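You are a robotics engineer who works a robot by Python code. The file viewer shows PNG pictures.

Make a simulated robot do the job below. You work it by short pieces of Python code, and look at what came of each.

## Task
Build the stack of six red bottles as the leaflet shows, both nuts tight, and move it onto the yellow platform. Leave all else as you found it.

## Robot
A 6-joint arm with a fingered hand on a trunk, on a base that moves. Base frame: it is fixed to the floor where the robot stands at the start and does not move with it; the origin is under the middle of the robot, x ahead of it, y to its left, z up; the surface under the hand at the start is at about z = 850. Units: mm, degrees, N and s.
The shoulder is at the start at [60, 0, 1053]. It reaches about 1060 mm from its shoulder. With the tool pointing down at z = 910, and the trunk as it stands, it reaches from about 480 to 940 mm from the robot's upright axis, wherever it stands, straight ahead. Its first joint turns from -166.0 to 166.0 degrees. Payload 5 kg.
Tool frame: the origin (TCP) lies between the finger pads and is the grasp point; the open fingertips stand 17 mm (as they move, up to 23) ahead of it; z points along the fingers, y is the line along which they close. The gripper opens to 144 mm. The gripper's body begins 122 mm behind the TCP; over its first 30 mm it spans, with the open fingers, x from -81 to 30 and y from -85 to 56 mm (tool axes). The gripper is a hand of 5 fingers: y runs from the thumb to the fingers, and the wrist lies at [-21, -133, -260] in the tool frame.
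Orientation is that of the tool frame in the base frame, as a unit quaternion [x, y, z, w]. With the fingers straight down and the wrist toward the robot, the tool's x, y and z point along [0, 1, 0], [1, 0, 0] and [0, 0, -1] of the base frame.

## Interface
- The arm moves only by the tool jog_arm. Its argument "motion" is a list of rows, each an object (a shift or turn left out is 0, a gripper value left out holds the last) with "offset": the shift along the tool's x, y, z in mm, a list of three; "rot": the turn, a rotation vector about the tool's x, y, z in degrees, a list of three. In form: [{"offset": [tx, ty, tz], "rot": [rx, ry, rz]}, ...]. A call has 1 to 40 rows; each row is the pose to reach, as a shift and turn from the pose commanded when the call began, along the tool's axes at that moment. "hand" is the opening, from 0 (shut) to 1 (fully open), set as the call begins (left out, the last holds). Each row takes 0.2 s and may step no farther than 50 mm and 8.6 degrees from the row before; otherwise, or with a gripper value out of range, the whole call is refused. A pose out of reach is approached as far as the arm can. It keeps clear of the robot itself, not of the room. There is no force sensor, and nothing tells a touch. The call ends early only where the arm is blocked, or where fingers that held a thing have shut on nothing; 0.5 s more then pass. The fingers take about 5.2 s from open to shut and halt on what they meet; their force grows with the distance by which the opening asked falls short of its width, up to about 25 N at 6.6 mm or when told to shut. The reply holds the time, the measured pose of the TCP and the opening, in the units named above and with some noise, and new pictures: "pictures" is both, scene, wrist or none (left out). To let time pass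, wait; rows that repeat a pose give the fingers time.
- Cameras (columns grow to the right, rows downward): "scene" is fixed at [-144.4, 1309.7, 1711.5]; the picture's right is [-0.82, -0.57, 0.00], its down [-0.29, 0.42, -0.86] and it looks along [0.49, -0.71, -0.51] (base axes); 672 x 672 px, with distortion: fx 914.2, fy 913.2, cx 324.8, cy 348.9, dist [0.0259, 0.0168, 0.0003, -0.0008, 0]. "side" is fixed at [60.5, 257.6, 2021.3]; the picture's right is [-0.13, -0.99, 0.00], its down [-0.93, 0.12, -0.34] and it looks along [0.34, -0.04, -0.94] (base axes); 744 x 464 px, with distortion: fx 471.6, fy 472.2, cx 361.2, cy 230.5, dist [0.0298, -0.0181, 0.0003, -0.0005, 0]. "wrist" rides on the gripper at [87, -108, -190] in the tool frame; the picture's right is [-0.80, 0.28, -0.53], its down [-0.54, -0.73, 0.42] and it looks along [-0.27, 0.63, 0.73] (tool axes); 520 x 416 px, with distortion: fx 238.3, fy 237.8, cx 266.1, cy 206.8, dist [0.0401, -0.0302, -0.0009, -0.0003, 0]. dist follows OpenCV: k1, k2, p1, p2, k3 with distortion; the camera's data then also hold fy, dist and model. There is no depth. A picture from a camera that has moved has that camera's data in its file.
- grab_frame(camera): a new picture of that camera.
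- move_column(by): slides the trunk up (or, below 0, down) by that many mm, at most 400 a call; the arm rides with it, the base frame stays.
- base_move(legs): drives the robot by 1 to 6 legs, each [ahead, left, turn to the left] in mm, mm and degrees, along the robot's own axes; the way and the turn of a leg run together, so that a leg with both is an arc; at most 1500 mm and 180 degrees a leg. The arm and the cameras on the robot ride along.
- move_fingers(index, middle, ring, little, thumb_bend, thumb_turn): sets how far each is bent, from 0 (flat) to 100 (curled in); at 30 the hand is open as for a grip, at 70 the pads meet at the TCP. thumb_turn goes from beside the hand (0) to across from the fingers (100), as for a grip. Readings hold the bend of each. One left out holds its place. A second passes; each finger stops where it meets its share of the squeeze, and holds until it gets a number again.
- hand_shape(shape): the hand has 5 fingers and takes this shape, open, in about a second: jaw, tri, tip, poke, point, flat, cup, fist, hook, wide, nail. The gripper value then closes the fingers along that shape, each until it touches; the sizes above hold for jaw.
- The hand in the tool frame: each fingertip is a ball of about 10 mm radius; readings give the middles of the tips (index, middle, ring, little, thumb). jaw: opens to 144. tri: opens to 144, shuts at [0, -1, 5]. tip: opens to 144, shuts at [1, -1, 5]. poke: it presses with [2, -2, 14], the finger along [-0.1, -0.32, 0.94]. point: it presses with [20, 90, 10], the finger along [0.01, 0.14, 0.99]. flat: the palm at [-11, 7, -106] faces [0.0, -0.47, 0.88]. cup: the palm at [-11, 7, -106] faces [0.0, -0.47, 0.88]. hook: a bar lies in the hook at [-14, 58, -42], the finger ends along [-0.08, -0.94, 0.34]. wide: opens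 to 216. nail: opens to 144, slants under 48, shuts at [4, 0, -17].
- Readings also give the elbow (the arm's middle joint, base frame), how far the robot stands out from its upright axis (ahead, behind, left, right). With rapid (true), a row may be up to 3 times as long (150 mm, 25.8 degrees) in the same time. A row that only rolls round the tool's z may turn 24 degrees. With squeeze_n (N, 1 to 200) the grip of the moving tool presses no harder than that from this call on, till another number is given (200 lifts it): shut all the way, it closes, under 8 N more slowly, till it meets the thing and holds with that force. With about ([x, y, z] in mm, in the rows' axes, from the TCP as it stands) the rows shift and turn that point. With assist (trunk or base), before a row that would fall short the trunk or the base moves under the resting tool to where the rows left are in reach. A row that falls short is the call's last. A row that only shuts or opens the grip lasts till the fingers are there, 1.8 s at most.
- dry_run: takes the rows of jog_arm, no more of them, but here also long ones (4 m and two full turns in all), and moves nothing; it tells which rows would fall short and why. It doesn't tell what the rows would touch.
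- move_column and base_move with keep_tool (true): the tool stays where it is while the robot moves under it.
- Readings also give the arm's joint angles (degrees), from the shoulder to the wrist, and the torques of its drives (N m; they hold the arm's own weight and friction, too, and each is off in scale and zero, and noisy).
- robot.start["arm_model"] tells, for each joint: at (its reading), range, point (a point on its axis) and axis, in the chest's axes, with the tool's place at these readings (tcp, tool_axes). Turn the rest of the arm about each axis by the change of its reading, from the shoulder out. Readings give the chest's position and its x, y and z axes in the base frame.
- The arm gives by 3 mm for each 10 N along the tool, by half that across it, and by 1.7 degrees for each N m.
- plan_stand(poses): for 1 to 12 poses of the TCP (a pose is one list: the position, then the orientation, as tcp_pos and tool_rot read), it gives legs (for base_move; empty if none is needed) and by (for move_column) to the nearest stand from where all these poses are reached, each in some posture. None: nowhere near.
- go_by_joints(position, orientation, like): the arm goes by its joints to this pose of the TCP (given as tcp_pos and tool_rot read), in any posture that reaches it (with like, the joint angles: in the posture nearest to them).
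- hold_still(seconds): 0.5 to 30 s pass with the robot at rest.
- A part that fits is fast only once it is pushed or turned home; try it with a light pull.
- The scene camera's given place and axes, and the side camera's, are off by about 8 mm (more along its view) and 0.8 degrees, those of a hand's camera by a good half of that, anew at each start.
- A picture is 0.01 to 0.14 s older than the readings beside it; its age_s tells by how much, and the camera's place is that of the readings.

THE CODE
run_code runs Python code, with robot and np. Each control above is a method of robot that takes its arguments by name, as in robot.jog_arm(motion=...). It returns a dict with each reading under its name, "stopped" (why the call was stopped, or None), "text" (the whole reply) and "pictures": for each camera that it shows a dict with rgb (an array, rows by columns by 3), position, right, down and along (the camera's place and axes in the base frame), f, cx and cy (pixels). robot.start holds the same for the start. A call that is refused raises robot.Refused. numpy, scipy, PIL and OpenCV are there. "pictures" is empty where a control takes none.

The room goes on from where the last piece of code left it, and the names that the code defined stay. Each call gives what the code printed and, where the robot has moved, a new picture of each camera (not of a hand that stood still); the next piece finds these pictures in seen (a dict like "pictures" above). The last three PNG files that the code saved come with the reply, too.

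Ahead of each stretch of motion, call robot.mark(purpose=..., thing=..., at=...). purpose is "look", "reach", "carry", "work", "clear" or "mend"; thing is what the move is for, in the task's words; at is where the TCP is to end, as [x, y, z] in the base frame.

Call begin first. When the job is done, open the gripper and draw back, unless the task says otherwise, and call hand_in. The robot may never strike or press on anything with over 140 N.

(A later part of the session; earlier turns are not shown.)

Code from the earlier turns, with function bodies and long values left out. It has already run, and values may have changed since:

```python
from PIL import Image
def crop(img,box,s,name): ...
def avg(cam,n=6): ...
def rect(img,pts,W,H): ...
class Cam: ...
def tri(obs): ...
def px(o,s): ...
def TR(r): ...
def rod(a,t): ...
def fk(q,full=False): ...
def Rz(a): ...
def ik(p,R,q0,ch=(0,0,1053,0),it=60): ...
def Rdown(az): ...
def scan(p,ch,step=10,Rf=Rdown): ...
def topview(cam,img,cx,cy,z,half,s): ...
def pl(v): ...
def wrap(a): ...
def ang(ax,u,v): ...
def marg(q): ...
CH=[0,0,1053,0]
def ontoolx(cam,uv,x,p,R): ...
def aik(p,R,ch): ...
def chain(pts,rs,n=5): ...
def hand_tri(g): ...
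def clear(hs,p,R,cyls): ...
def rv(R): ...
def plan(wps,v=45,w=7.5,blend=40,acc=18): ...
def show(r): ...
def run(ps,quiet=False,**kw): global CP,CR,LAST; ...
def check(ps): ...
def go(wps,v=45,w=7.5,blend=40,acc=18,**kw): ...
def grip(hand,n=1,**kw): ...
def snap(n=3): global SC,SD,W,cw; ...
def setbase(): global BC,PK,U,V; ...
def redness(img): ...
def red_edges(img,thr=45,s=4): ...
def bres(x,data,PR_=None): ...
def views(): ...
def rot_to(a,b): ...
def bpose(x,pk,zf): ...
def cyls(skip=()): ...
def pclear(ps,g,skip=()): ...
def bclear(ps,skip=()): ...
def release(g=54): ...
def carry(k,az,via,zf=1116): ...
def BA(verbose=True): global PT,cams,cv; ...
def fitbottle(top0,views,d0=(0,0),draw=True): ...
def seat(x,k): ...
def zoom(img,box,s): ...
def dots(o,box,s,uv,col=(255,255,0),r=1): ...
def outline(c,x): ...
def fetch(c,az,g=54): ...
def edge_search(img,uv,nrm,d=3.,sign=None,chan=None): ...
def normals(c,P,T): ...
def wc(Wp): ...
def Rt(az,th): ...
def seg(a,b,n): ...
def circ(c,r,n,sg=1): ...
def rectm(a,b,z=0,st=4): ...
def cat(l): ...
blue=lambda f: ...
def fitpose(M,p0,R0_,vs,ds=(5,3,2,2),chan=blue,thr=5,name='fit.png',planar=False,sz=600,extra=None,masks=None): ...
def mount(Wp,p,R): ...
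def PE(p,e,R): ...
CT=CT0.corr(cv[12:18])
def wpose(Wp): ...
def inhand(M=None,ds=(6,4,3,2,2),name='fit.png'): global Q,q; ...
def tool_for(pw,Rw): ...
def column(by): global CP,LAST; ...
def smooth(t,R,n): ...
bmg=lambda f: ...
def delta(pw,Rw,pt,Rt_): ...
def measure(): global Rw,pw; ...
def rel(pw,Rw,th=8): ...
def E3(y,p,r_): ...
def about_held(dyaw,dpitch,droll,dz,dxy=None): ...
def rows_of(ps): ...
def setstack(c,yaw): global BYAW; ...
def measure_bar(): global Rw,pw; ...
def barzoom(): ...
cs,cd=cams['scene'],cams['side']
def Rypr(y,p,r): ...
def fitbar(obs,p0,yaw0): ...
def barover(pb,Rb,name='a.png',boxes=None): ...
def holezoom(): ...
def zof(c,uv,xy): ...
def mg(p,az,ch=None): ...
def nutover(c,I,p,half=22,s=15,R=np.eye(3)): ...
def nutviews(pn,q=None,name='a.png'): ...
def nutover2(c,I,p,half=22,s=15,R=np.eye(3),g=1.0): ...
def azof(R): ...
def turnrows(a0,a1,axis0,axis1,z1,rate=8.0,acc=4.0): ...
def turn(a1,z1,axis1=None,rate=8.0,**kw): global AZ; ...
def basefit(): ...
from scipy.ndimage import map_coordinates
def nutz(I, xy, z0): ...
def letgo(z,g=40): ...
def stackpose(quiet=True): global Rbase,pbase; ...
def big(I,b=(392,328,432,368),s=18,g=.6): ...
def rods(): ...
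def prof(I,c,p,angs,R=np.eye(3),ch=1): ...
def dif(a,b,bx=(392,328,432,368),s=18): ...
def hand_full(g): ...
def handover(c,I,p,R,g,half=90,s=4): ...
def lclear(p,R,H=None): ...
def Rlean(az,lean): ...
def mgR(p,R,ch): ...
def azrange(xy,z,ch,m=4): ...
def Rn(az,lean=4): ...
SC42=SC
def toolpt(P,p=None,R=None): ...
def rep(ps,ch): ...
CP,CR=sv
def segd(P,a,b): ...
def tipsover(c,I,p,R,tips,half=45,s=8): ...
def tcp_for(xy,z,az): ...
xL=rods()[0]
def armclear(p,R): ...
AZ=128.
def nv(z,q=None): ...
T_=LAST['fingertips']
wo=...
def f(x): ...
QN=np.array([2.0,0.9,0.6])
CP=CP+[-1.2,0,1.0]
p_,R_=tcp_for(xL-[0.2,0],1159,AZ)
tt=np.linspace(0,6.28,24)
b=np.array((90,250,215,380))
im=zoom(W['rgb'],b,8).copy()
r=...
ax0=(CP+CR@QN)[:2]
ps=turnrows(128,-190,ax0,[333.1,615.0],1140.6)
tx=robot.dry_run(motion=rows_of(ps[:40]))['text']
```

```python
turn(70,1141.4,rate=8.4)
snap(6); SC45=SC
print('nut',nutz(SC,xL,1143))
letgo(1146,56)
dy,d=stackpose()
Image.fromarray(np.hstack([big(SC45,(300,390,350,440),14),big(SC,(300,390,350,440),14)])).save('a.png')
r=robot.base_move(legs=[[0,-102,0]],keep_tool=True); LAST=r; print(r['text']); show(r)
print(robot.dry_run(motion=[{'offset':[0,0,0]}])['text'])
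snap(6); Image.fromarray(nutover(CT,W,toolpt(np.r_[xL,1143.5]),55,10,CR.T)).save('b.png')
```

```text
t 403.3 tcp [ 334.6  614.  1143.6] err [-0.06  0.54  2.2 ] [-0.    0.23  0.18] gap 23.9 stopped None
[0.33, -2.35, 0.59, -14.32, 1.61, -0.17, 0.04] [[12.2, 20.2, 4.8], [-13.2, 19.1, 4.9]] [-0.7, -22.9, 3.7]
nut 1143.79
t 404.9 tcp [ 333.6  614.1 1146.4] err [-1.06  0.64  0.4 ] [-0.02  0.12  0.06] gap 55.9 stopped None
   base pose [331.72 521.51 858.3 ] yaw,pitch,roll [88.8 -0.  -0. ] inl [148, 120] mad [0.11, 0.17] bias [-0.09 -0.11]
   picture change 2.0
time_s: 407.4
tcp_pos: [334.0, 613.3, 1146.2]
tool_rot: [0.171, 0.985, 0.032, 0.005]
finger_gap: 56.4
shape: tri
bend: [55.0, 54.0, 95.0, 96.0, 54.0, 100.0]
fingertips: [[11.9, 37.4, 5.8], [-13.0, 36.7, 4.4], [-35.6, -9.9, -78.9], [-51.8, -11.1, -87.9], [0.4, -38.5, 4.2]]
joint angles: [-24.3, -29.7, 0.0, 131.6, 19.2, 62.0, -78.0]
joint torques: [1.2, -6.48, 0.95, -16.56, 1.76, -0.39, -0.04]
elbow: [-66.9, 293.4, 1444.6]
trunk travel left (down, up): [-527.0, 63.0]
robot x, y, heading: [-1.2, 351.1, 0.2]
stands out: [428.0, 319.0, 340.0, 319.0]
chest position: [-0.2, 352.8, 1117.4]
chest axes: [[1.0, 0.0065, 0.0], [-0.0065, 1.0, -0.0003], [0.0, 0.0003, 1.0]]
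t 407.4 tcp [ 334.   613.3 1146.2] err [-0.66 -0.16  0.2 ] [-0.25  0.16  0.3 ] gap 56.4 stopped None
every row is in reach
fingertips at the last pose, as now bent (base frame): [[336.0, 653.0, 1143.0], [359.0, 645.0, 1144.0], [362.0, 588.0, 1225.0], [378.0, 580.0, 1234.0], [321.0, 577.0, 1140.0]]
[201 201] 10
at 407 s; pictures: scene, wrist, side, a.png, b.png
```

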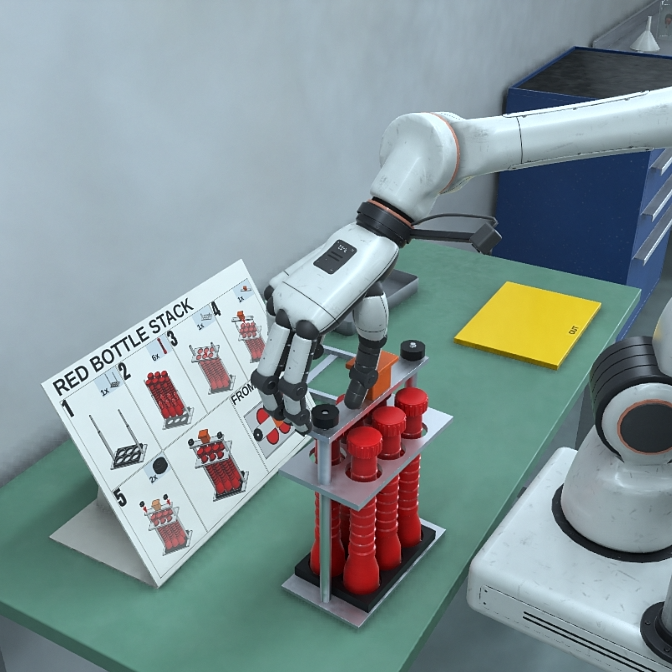

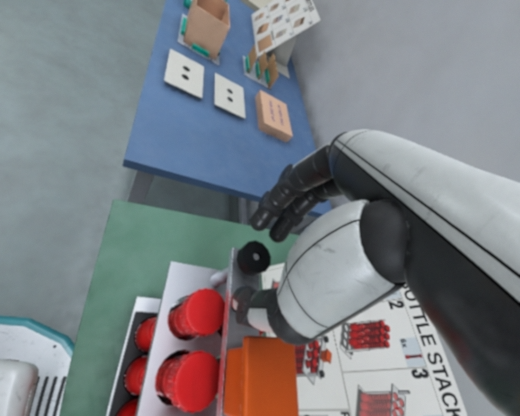

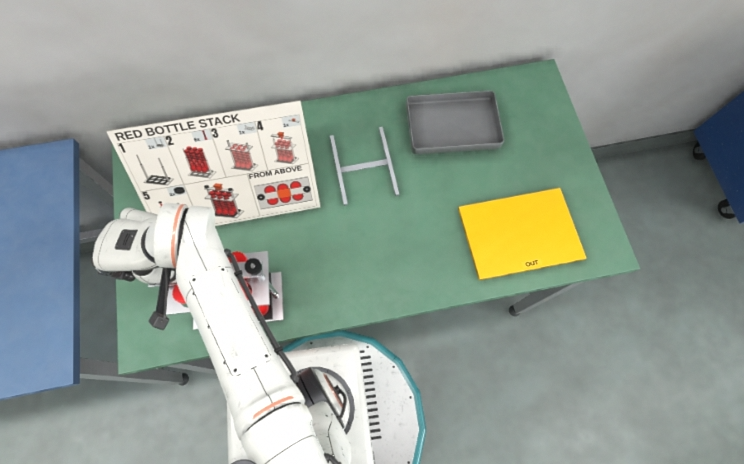

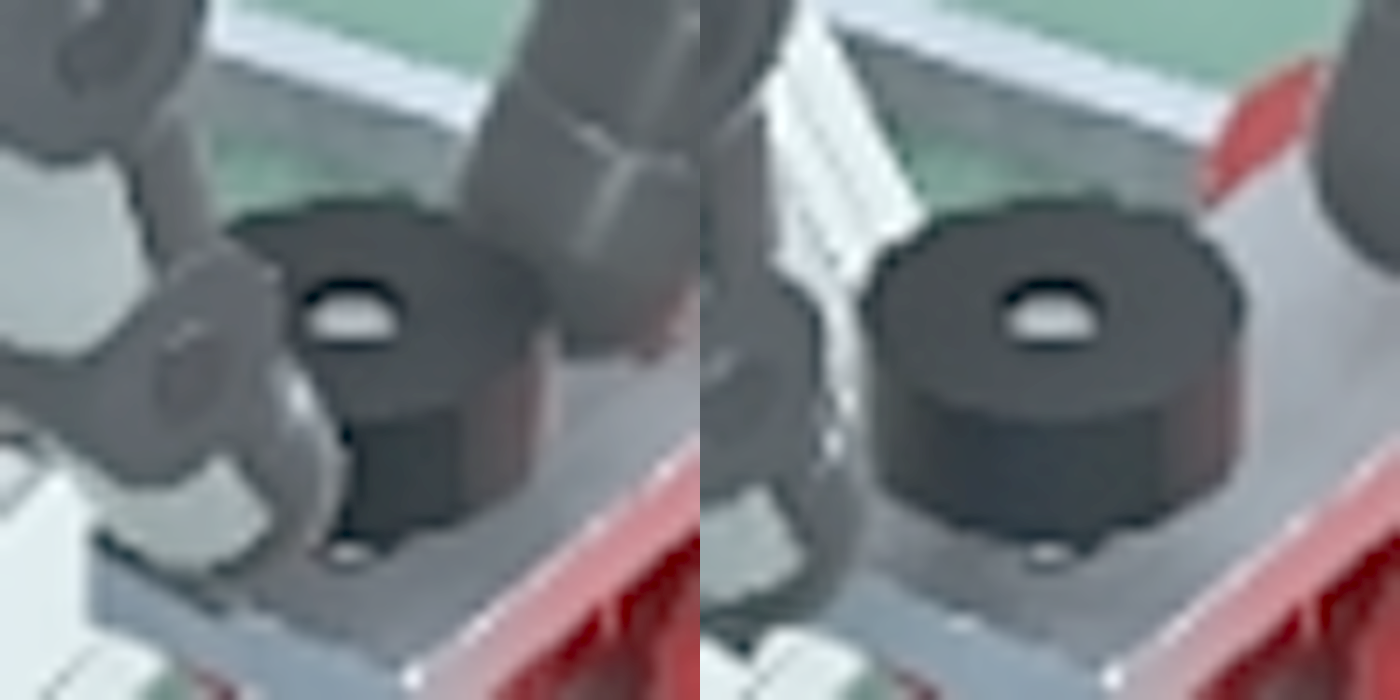

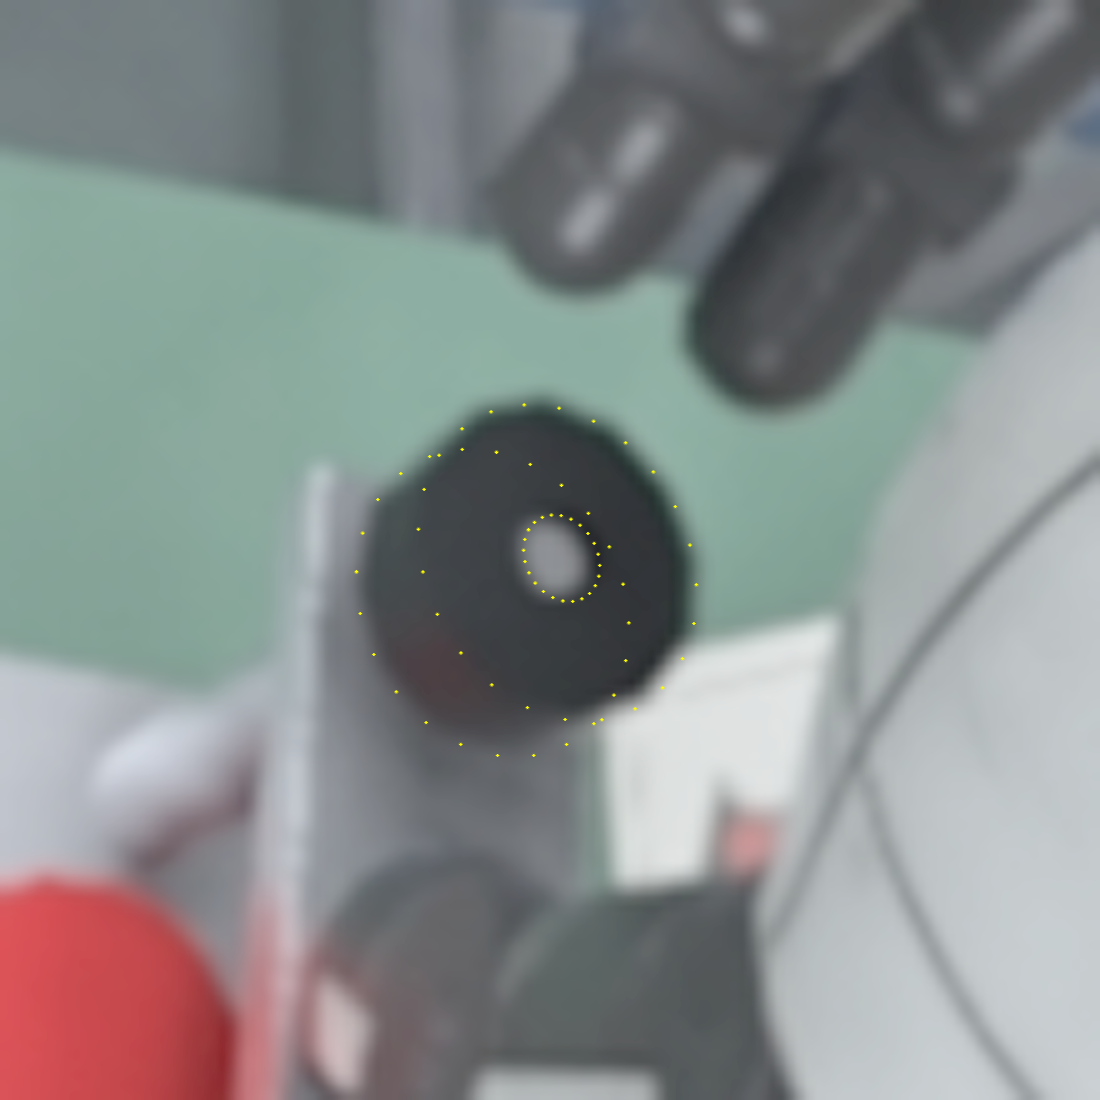

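```python
CH[:]=[0,351,1118,0]; LEAN=0.; QN=np.array([0,1.0,0])
print(azrange(xL,1141,CH))
p_,R_=tcp_for([333.0,614.8],1143.4,149)
ps=plan([(p_,R_)],w=8.4,acc=22)
sv=CP,CR; CP,CR=p_,R_; st=turnrows(149,-178,xL,xL,1138,rate=14); CP,CR=sv
tx=robot.dry_run(motion=rows_of(ps+st))['text']; print(len(ps+st),check(ps+st),tx[:300])
assert tx.startswith('every row')
run(ps,hand=40/144); AZ=149.
snap(6); Image.fromarray(nutover(CT,W,np.array([0,1.0,-0.3]),55,10,CR.T)).save('b.png')
```

```text
(154, -182)
39 8.993770484246255 every row is in reach
fingertips at the last pose, as now bent (base frame): [[298.0, 602.0, 1133.0], [296.0, 627.0, 1134.0], [343.0, 651.0, 1217.0], [343.0, 668.0, 1226.0], [373.0, 617.0, 1134.0]]
t 410.2 tcp [ 333.5  615.2 1143.8] err [-0.36  0.92  0.4 ] [-0.21  0.14  0.33] gap 40.9 stopped None
[204 201] 10
at 410 s; pictures: scene, wrist, side, b.png
```

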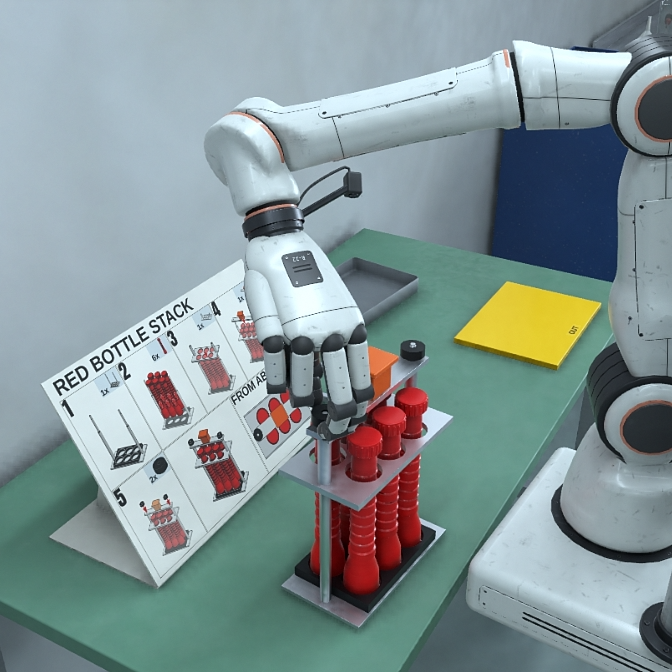

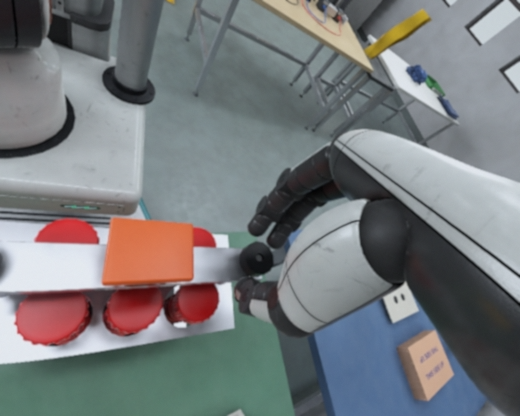

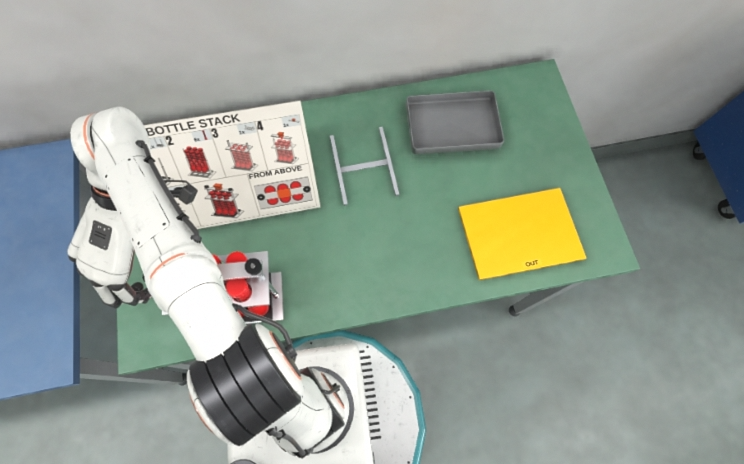

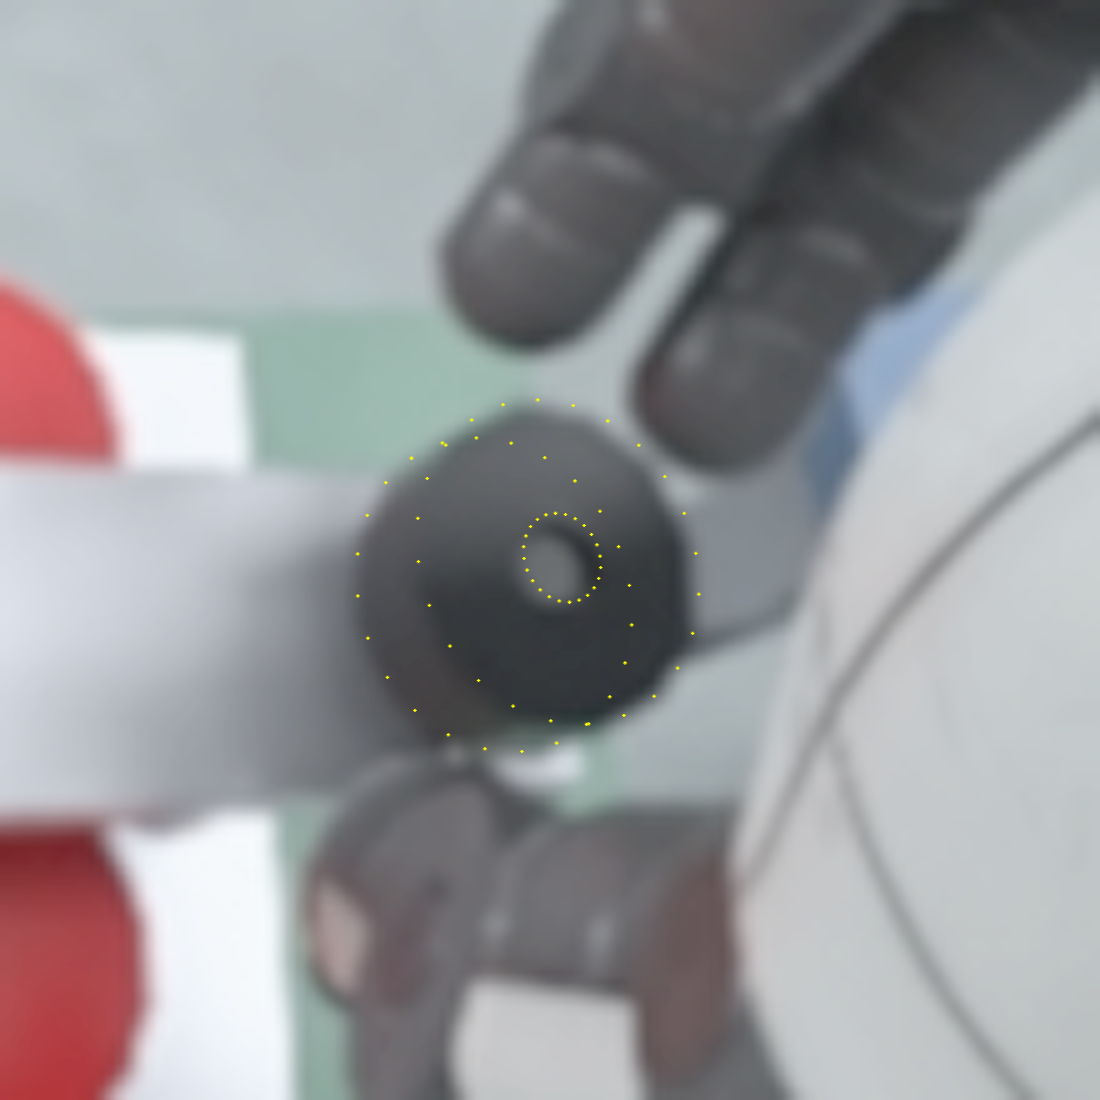

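```python
AX=np.array([333.1,614.9])
grip(0,squeeze_n=14)
turn(-178,1140.9,axis1=AX,rate=9)
letgo(1142.2)
dy,d=stackpose(); REF=SC; snap(8); SC46=SC; print('nut',nutz(SC,xL,1142.5),rods())
BL_=(300,390,350,440)
Image.fromarray(np.hstack([big(SC45,BL_,14),big(SC,BL_,14)])).save('a.png')
```

```text
t 411.9 tcp [ 333.1  615.2 1143.5] err [-0.76  0.92  0.1 ] [-0.21  0.14  0.33] gap 24.8 stopped None
t 420.1 tcp [ 334.2  614.6 1142.7] err [ 0.1  -0.33  1.8 ] [-0.41  0.24  0.27] gap 24.3 stopped None
[0.79, -18.16, 1.12, -12.93, 1.1, 1.12, -0.15] [[12.4, 19.3, 4.9], [-13.6, 21.9, 5.2]] [-0.4, -22.6, 2.9]
t 421.9 tcp [ 332.9  616.8 1142.1] err [-1.2   1.87 -0.1 ] [-0.09  0.4   0.27] gap 41.8 stopped None
   base pose [331.58 521.52 858.3 ] yaw,pitch,roll [88.98 -0.   -0.  ] inl [141, 103] mad [0.11, 0.23] bias [-0.04 -0.21]
   picture change 3.2
nut 1140.41 (array([333. , 615.2]), array([329.6, 427.2]))
at 422 s; pictures: scene, wrist, side, a.png
```

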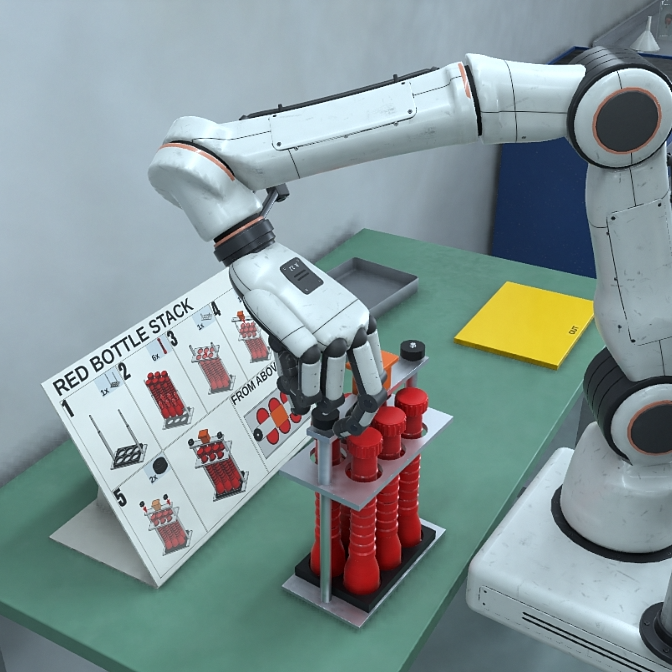

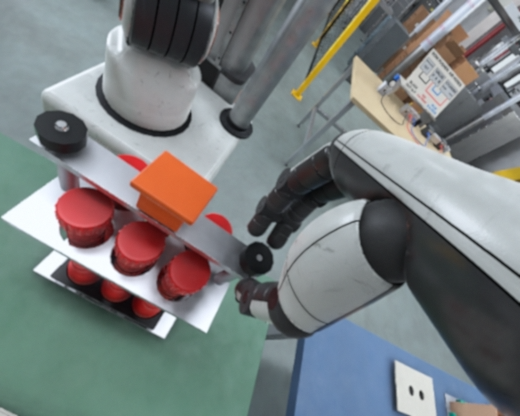

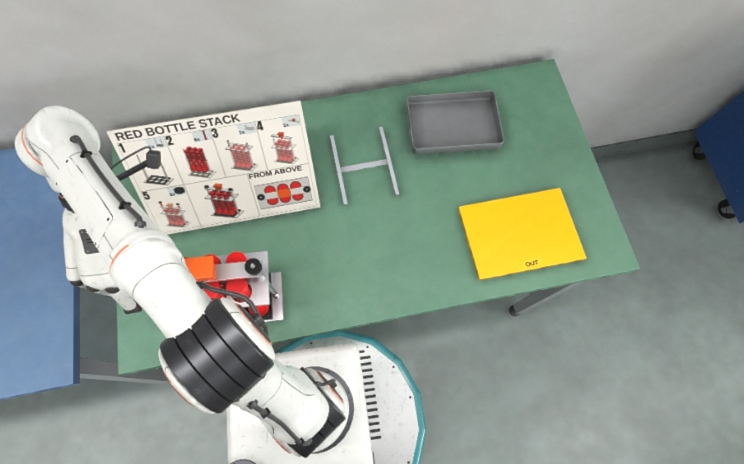

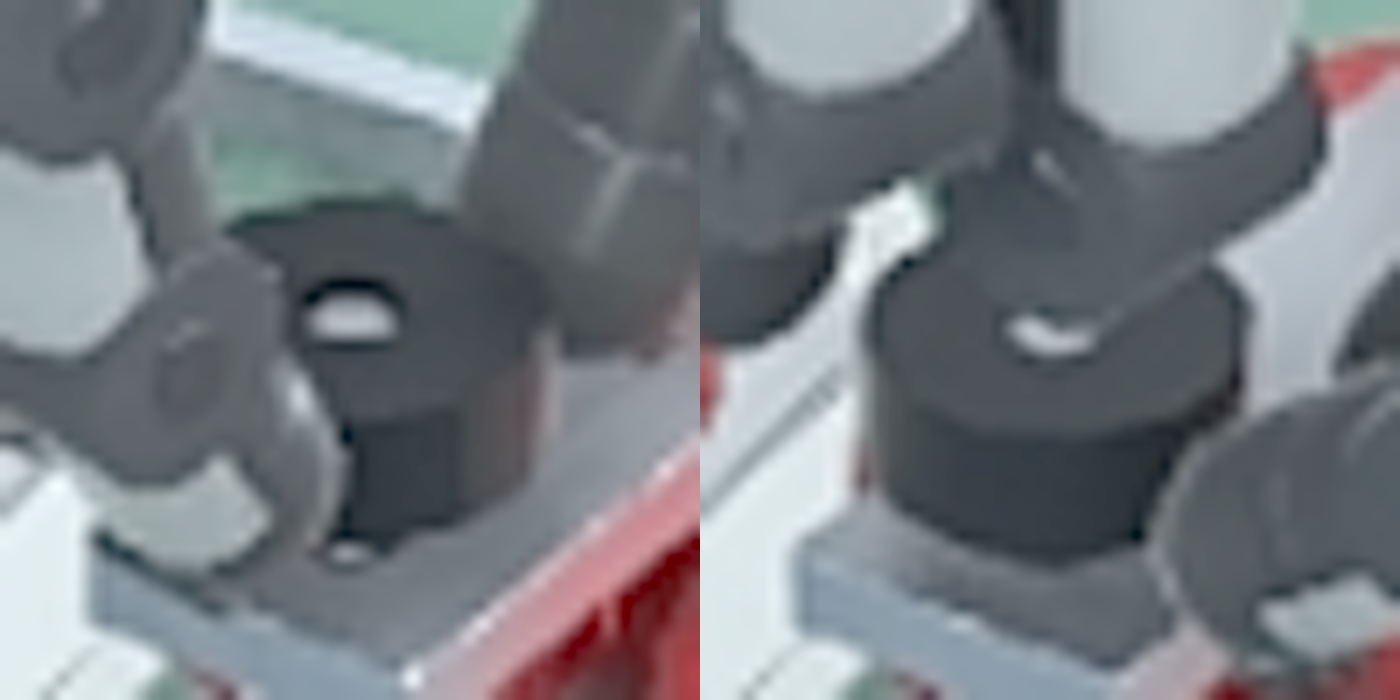

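```python
def stroke(ztop,a1=-178,sq=14):
    turn(149,ztop,axis1=AX,rate=14)
    grip(0,squeeze_n=sq)
    turn(a1,ztop-(149-a1)/360*1.25-1.0,axis1=AX,rate=9)
ims=[big(SC46,BL_,10)]
for zt in (1142.5,1141.4):
    stroke(zt); letgo(zt-1.1)
    dy,d=stackpose(); REF=SC; snap(8); ims.append(big(SC,BL_,10))
    if abs(dy)>1: break
SC48=SC
Image.fromarray(np.hstack(ims)).save('a.png')
Image.fromarray(nutover(CT,W,np.array([0,1.0,-0.3]),55,10,CR.T)).save('b.png')
```

```text
t 428.0 tcp [ 332.7  614.9 1144.1] err [-1.26  0.52  1.6 ] [0.09 0.31 0.23] gap 41.8 stopped None
[0.5, -16.13, 0.75, -12.8, 1.85, 1.94, 0.0] [[11.9, 30.6, 5.0], [-12.9, 29.1, 4.2]] [-1.2, -31.5, 3.5]
t 429.7 tcp [ 332.3  615.3 1144. ] err [-1.66  0.92  1.5 ] [0.09 0.31 0.23] gap 23.9 stopped None
t 438.1 tcp [ 334.   615.7 1142.4] err [-0.1   0.77  2.04] [-0.17  0.32  0.43] gap 22.9 stopped None
[-0.66, -18.13, 0.92, -12.68, 1.04, 1.81, -0.1] [[11.9, 20.2, 6.3], [-11.5, 21.1, 6.3]] [-0.8, -23.8, 3.6]
t 439.8 tcp [ 334.3  615.7 1142.6] err [0.2  0.77 1.2 ] [-0.17  0.32  0.27] gap 41.4 stopped None
   base pose [331.57 521.5  858.3 ] yaw,pitch,roll [88.98 -0.   -0.  ] inl [141, 104] mad [0.1, 0.22] bias [-0.04 -0.23]
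   picture change 0.8
t 446.0 tcp [ 332.5  614.7 1142.3] err [-1.46  0.32  0.9 ] [-0.13  0.46  0.33] gap 41.1 stopped None
[0.78, -17.0, 0.35, -13.67, 1.81, 2.17, -0.06] [[11.5, 29.6, 4.8], [-11.2, 31.2, 6.1]] [0.1, -31.5, 4.9]
t 447.5 tcp [ 332.1  614.6 1142.2] err [-1.86  0.22  0.8 ] [-0.13  0.46  0.23] gap 20.7 stopped None
t 456.0 tcp [ 334.3  614.2 1138.8] err [ 0.2  -0.73 -0.46] [-0.33  0.32  0.27] gap 20.7 stopped None
[-0.14, -18.34, 0.73, -12.76, 1.77, 1.84, -0.22] [[13.0, 19.1, 5.8], [-11.6, 20.1, 5.0]] [0.2, -23.5, 4.4]
t 457.9 tcp [ 334.6  614.5 1139.1] err [ 0.5  -0.43 -1.2 ] [-0.    0.16  0.43] gap 40.8 stopped None
   base pose [331.54 521.51 858.3 ] yaw,pitch,roll [88.99 -0.   -0.  ] inl [141, 108] mad [0.1, 0.21] bias [-0.05 -0.22]
   picture change 0.8
[204 201] 10
at 458 s; pictures: scene, wrist, side, a.png, b.png
```

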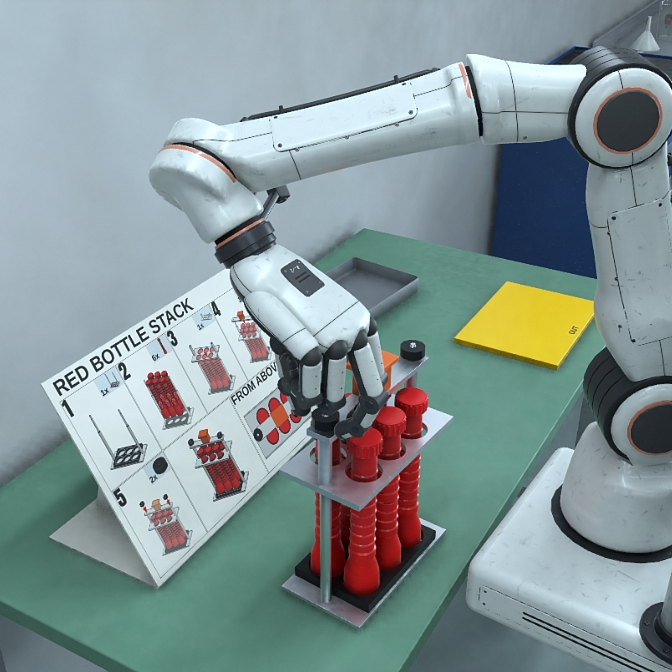

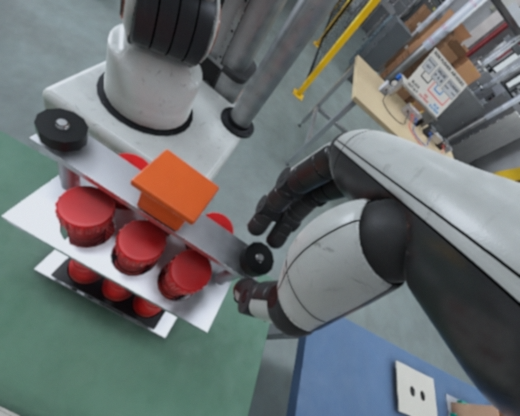

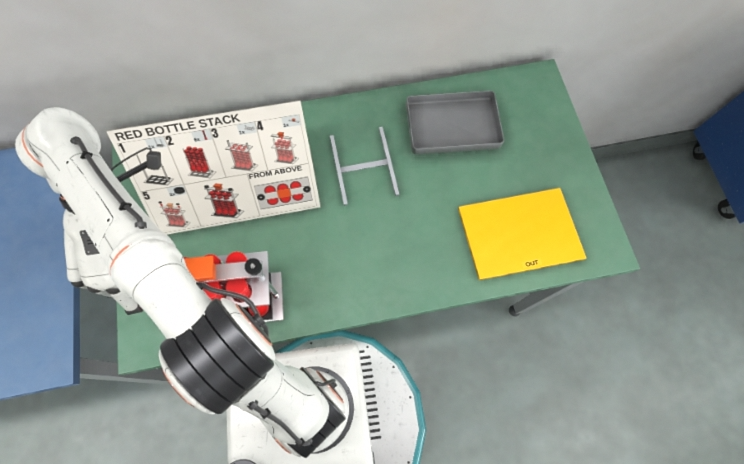

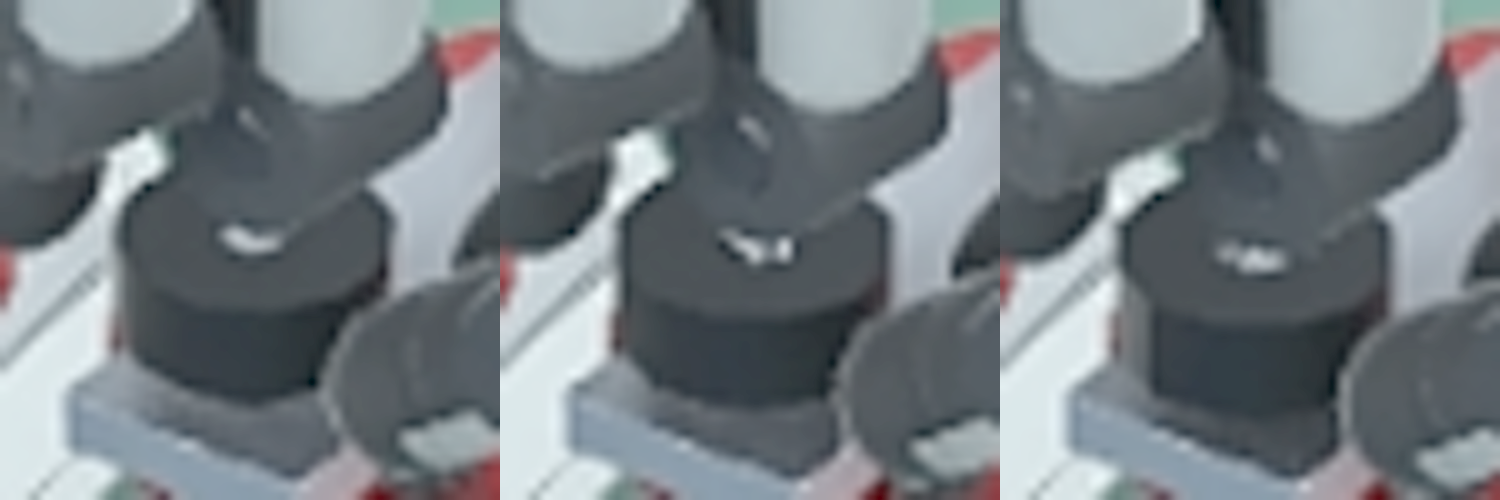

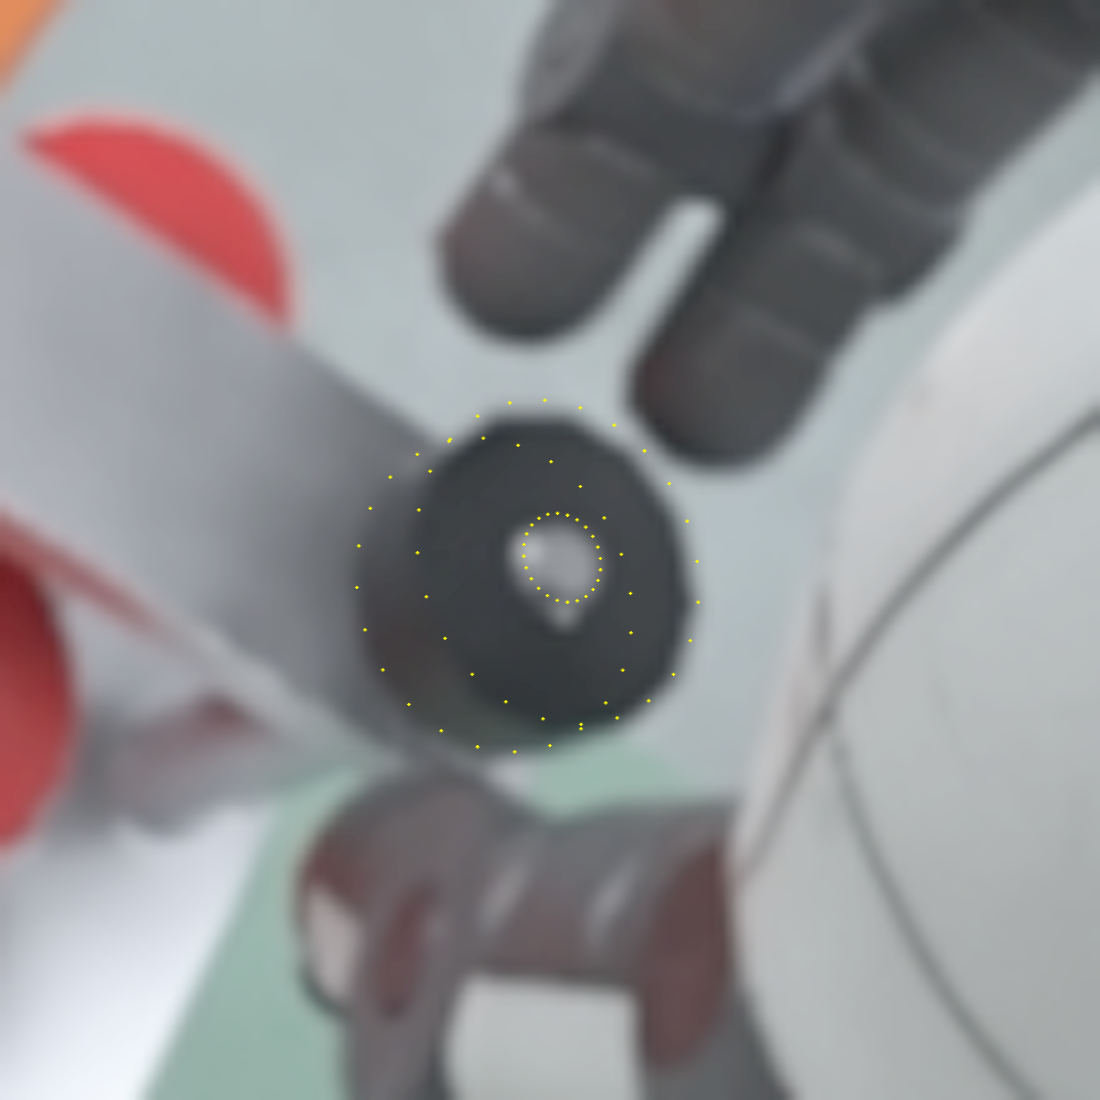

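```python
def nutzf(I,xy,z0,angs=(-25,25)):
    d=cs.c[:2]-xy; a0=np.arctan2(d[1],d[0]); zs=np.arange(z0-4,z0+4,.05); out=[]
    g=I['rgb'].astype(float).mean(2)
    for a in a0+np.radians(np.linspace(*angs,11)):
        uv=cs.proj(np.c_[np.tile(xy+15.25*np.array([np.cos(a),np.sin(a)]),(len(zs),1)),zs]); v=map_coordinates(g,[uv[:,1],uv[:,0]],order=3)
        h=(v[:20].mean()+v[-20:].mean())/2; out.append(zs[np.argmax(v>h)])
    return round(float(np.median(out)),2)
print(nutzf(SC45,xL,1143.5,(0,20)),nutzf(SC46,rods()[0],1142.5),nutzf(SC48,rods()[0],1140.3),'R:',nutzf(SC42,rods()[1],1138.5),nutzf(SC48,rods()[1],1138.5),nutz(SC48,rods()[1],1138.5))
```

```text
1143.0 1142.05 1140.05 R: 1138.3 1138.15 1137.88
at 458 s; pictures: none, as the robot has not moved
```

```python
stroke(1140.6); letgo(1139.7)
dy,d=stackpose(); REF=SC; snap(8); SC49=SC; zl=nutzf(SC,rods()[0],1139.2); print('nut',zl)
if abs(dy)<1 and zl>1138.5:
    stroke(1139.9,a1=30,sq=200)
    dy,d=stackpose(); REF=SC; snap(8); print('nut',nutzf(SC,rods()[0],1138.7),nutz(SC,rods()[0],1138.7))
SC50=SC
Image.fromarray(np.hstack([big(SC49,BL_,14),big(SC,BL_,14)])).save('a.png')
```

```text
t 464.1 tcp [ 333.2  616.3 1141.2] err [-0.76  1.92  0.6 ] [-0.13  0.46  0.33] gap 40.8 stopped None
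[1.0, -16.92, 0.91, -14.07, 1.81, 2.18, -0.01] [[13.0, 31.0, 4.9], [-12.0, 30.4, 5.9]] [0.2, -31.6, 4.6]
t 465.8 tcp [ 334.7  614.8 1140.3] err [ 0.74  0.42 -0.3 ] [-0.28  0.5   0.33] gap 23.4 stopped None
t 474.2 tcp [ 333.6  615.3 1139.8] err [-0.5   0.37  1.34] [-0.73  0.23  0.19] gap 23.0 stopped None
[0.23, -20.01, 0.96, -12.34, 1.22, 2.4, 0.09] [[12.1, 19.9, 5.1], [-13.1, 20.2, 5.2]] [-0.2, -21.3, 3.7]
t 475.9 tcp [ 333.5  615.7 1139.9] err [-0.6   0.77  0.2 ] [-0.41  0.24  0.43] gap 40.5 stopped None
   base pose [331.54 521.66 858.3 ] yaw,pitch,roll [89. -0. -0.] inl [141, 110] mad [0.11, 0.21] bias [-0.03 -0.22]
   picture change 1.3
nut 1138.75
t 481.9 tcp [ 334.9  615.5 1140.3] err [0.94 1.12 0.4 ] [0.   0.   0.23] gap 40.0 stopped None
[0.36, -16.15, 0.86, -13.33, 1.7, 2.13, 0.07] [[12.3, 28.9, 5.0], [-12.6, 29.7, 6.3]] [-0.2, -31.3, 3.9]
t 483.6 tcp [ 334.8  615.2 1139.8] err [ 0.84  0.82 -0.1 ] [-0.06  0.1   0.59] gap 21.2 stopped None
t 487.5 tcp [ 331.   615.6 1139.5] err [-1.23  1.2   1.01] [ 0.04 -0.16  0.25] gap 20.1 stopped None
[1.77, -4.13, 0.63, -16.13, -1.51, -1.62, -0.21] [[12.5, 19.0, 6.0], [-12.7, 20.8, 5.6]] [-1.1, -22.1, 3.8]
   base pose [331.36 521.71 858.3 ] yaw,pitch,roll [89.02 -0.   -0.  ] inl [135, 141] mad [0.1, 0.22] bias [-0.12 -0.14]
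   picture change 3.3
nut 1138.4 1138.91
at 488 s; pictures: scene, wrist, side, a.png
```

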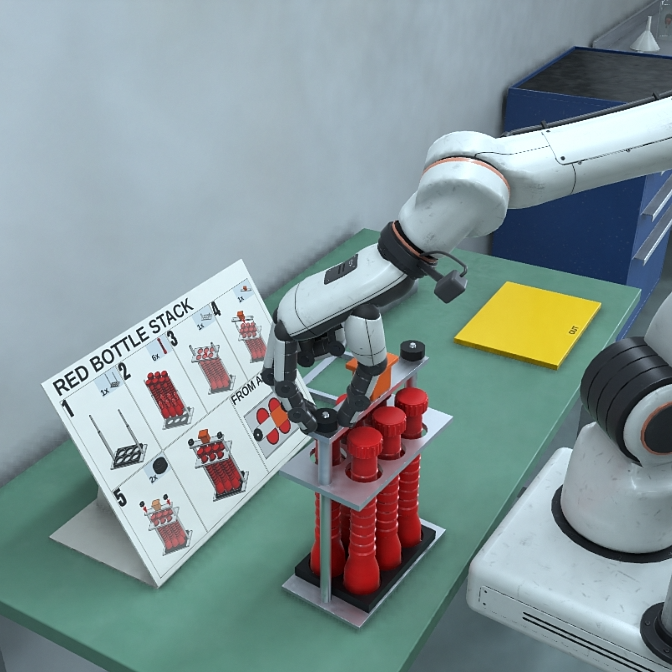

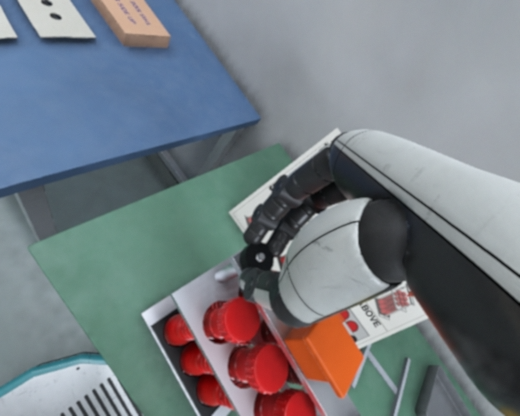

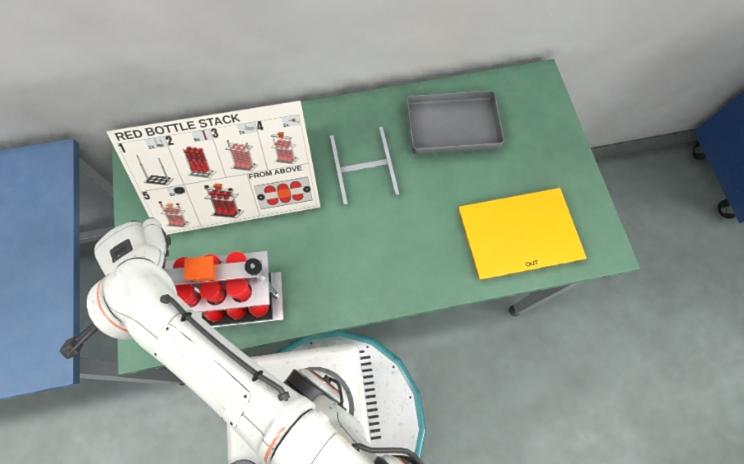

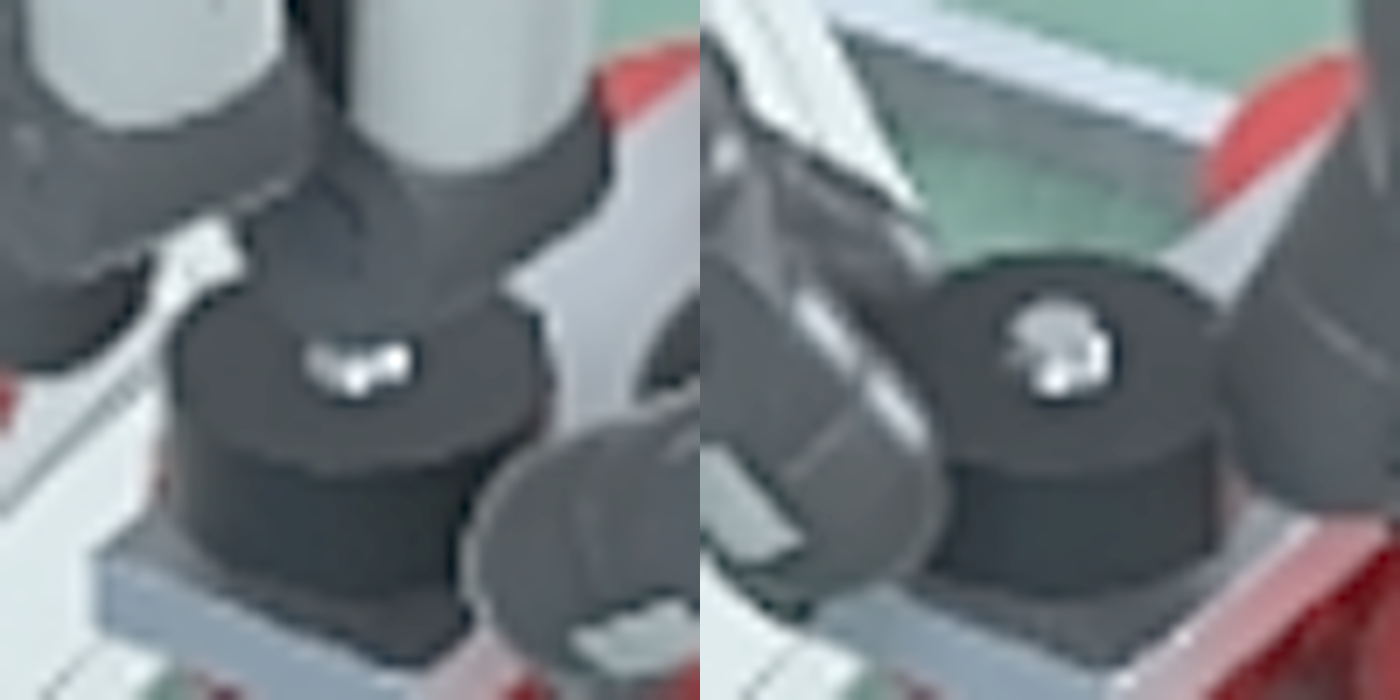

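```python
for a1 in (0,-25,-50,-75,-100,-125,-150,-175):
    r=turn(a1,CP[2]-(AZ-a1)/360*1.25,axis1=AX,rate=8)
    dy,d=stackpose(); REF=SC
    if abs(dy)>1.0 or r['fingertips'][4][0]<-2.4: break
snap(8); SC51,W51=SC,W
print(AZ)
Image.fromarray(big(SC,BL_,14)).save('a.png')
Image.fromarray(nutover(CT,W,np.array([0,1.0,-0.3]),55,10,CR.T)).save('b.png')
```

```text
t 489.1 tcp [ 331.3  616.  1139.2] err [-0.8   1.1   0.82] [-0.16  0.    0.16] gap 20.4 stopped None
[1.27, -6.9, 0.3, -15.33, -2.21, -0.58, -0.09] [[13.3, 18.0, 5.1], [-12.7, 20.8, 5.6]] [1.0, -22.0, 4.3]
   base pose [331.38 521.76 858.3 ] yaw,pitch,roll [89.03 -0.   -0.  ] inl [136, 164] mad [0.1, 0.2] bias [-0.12 -0.09]
   picture change 1.2
t 490.5 tcp [ 333.1  616.  1139.7] err [0.91 0.68 1.4 ] [-0.19 -0.12  0.6 ] gap 20.6 stopped None
[1.26, -10.14, 0.59, -14.6, -2.41, 0.6, -0.06] [[11.8, 18.6, 4.8], [-12.7, 20.8, 5.6]] [-1.0, -22.0, 5.0]
   base pose [330.97 521.59 858.3 ] yaw,pitch,roll [89.16 -0.   -0.  ] inl [137, 167] mad [0.11, 0.22] bias [-0.24 -0.15]
   picture change 3.8
t 491.9 tcp [ 332.9  618.4 1138.5] err [0.44 2.73 0.29] [-0.39 -0.26  0.71] gap 20.1 stopped None
[2.57, -12.87, 1.37, -12.75, -1.86, 1.23, 0.08] [[13.3, 16.4, 5.1], [-12.0, 21.1, 6.5]] [-3.6, -22.3, 3.2]
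   base pose [331.01 521.91 858.3 ] yaw,pitch,roll [89.19 -0.   -0.  ] inl [139, 170] mad [0.13, 0.17] bias [-0.14 -0.1 ]
   picture change 3.5
-50
[204 201] 10
at 492 s; pictures: scene, wrist, side, a.png, b.png
```

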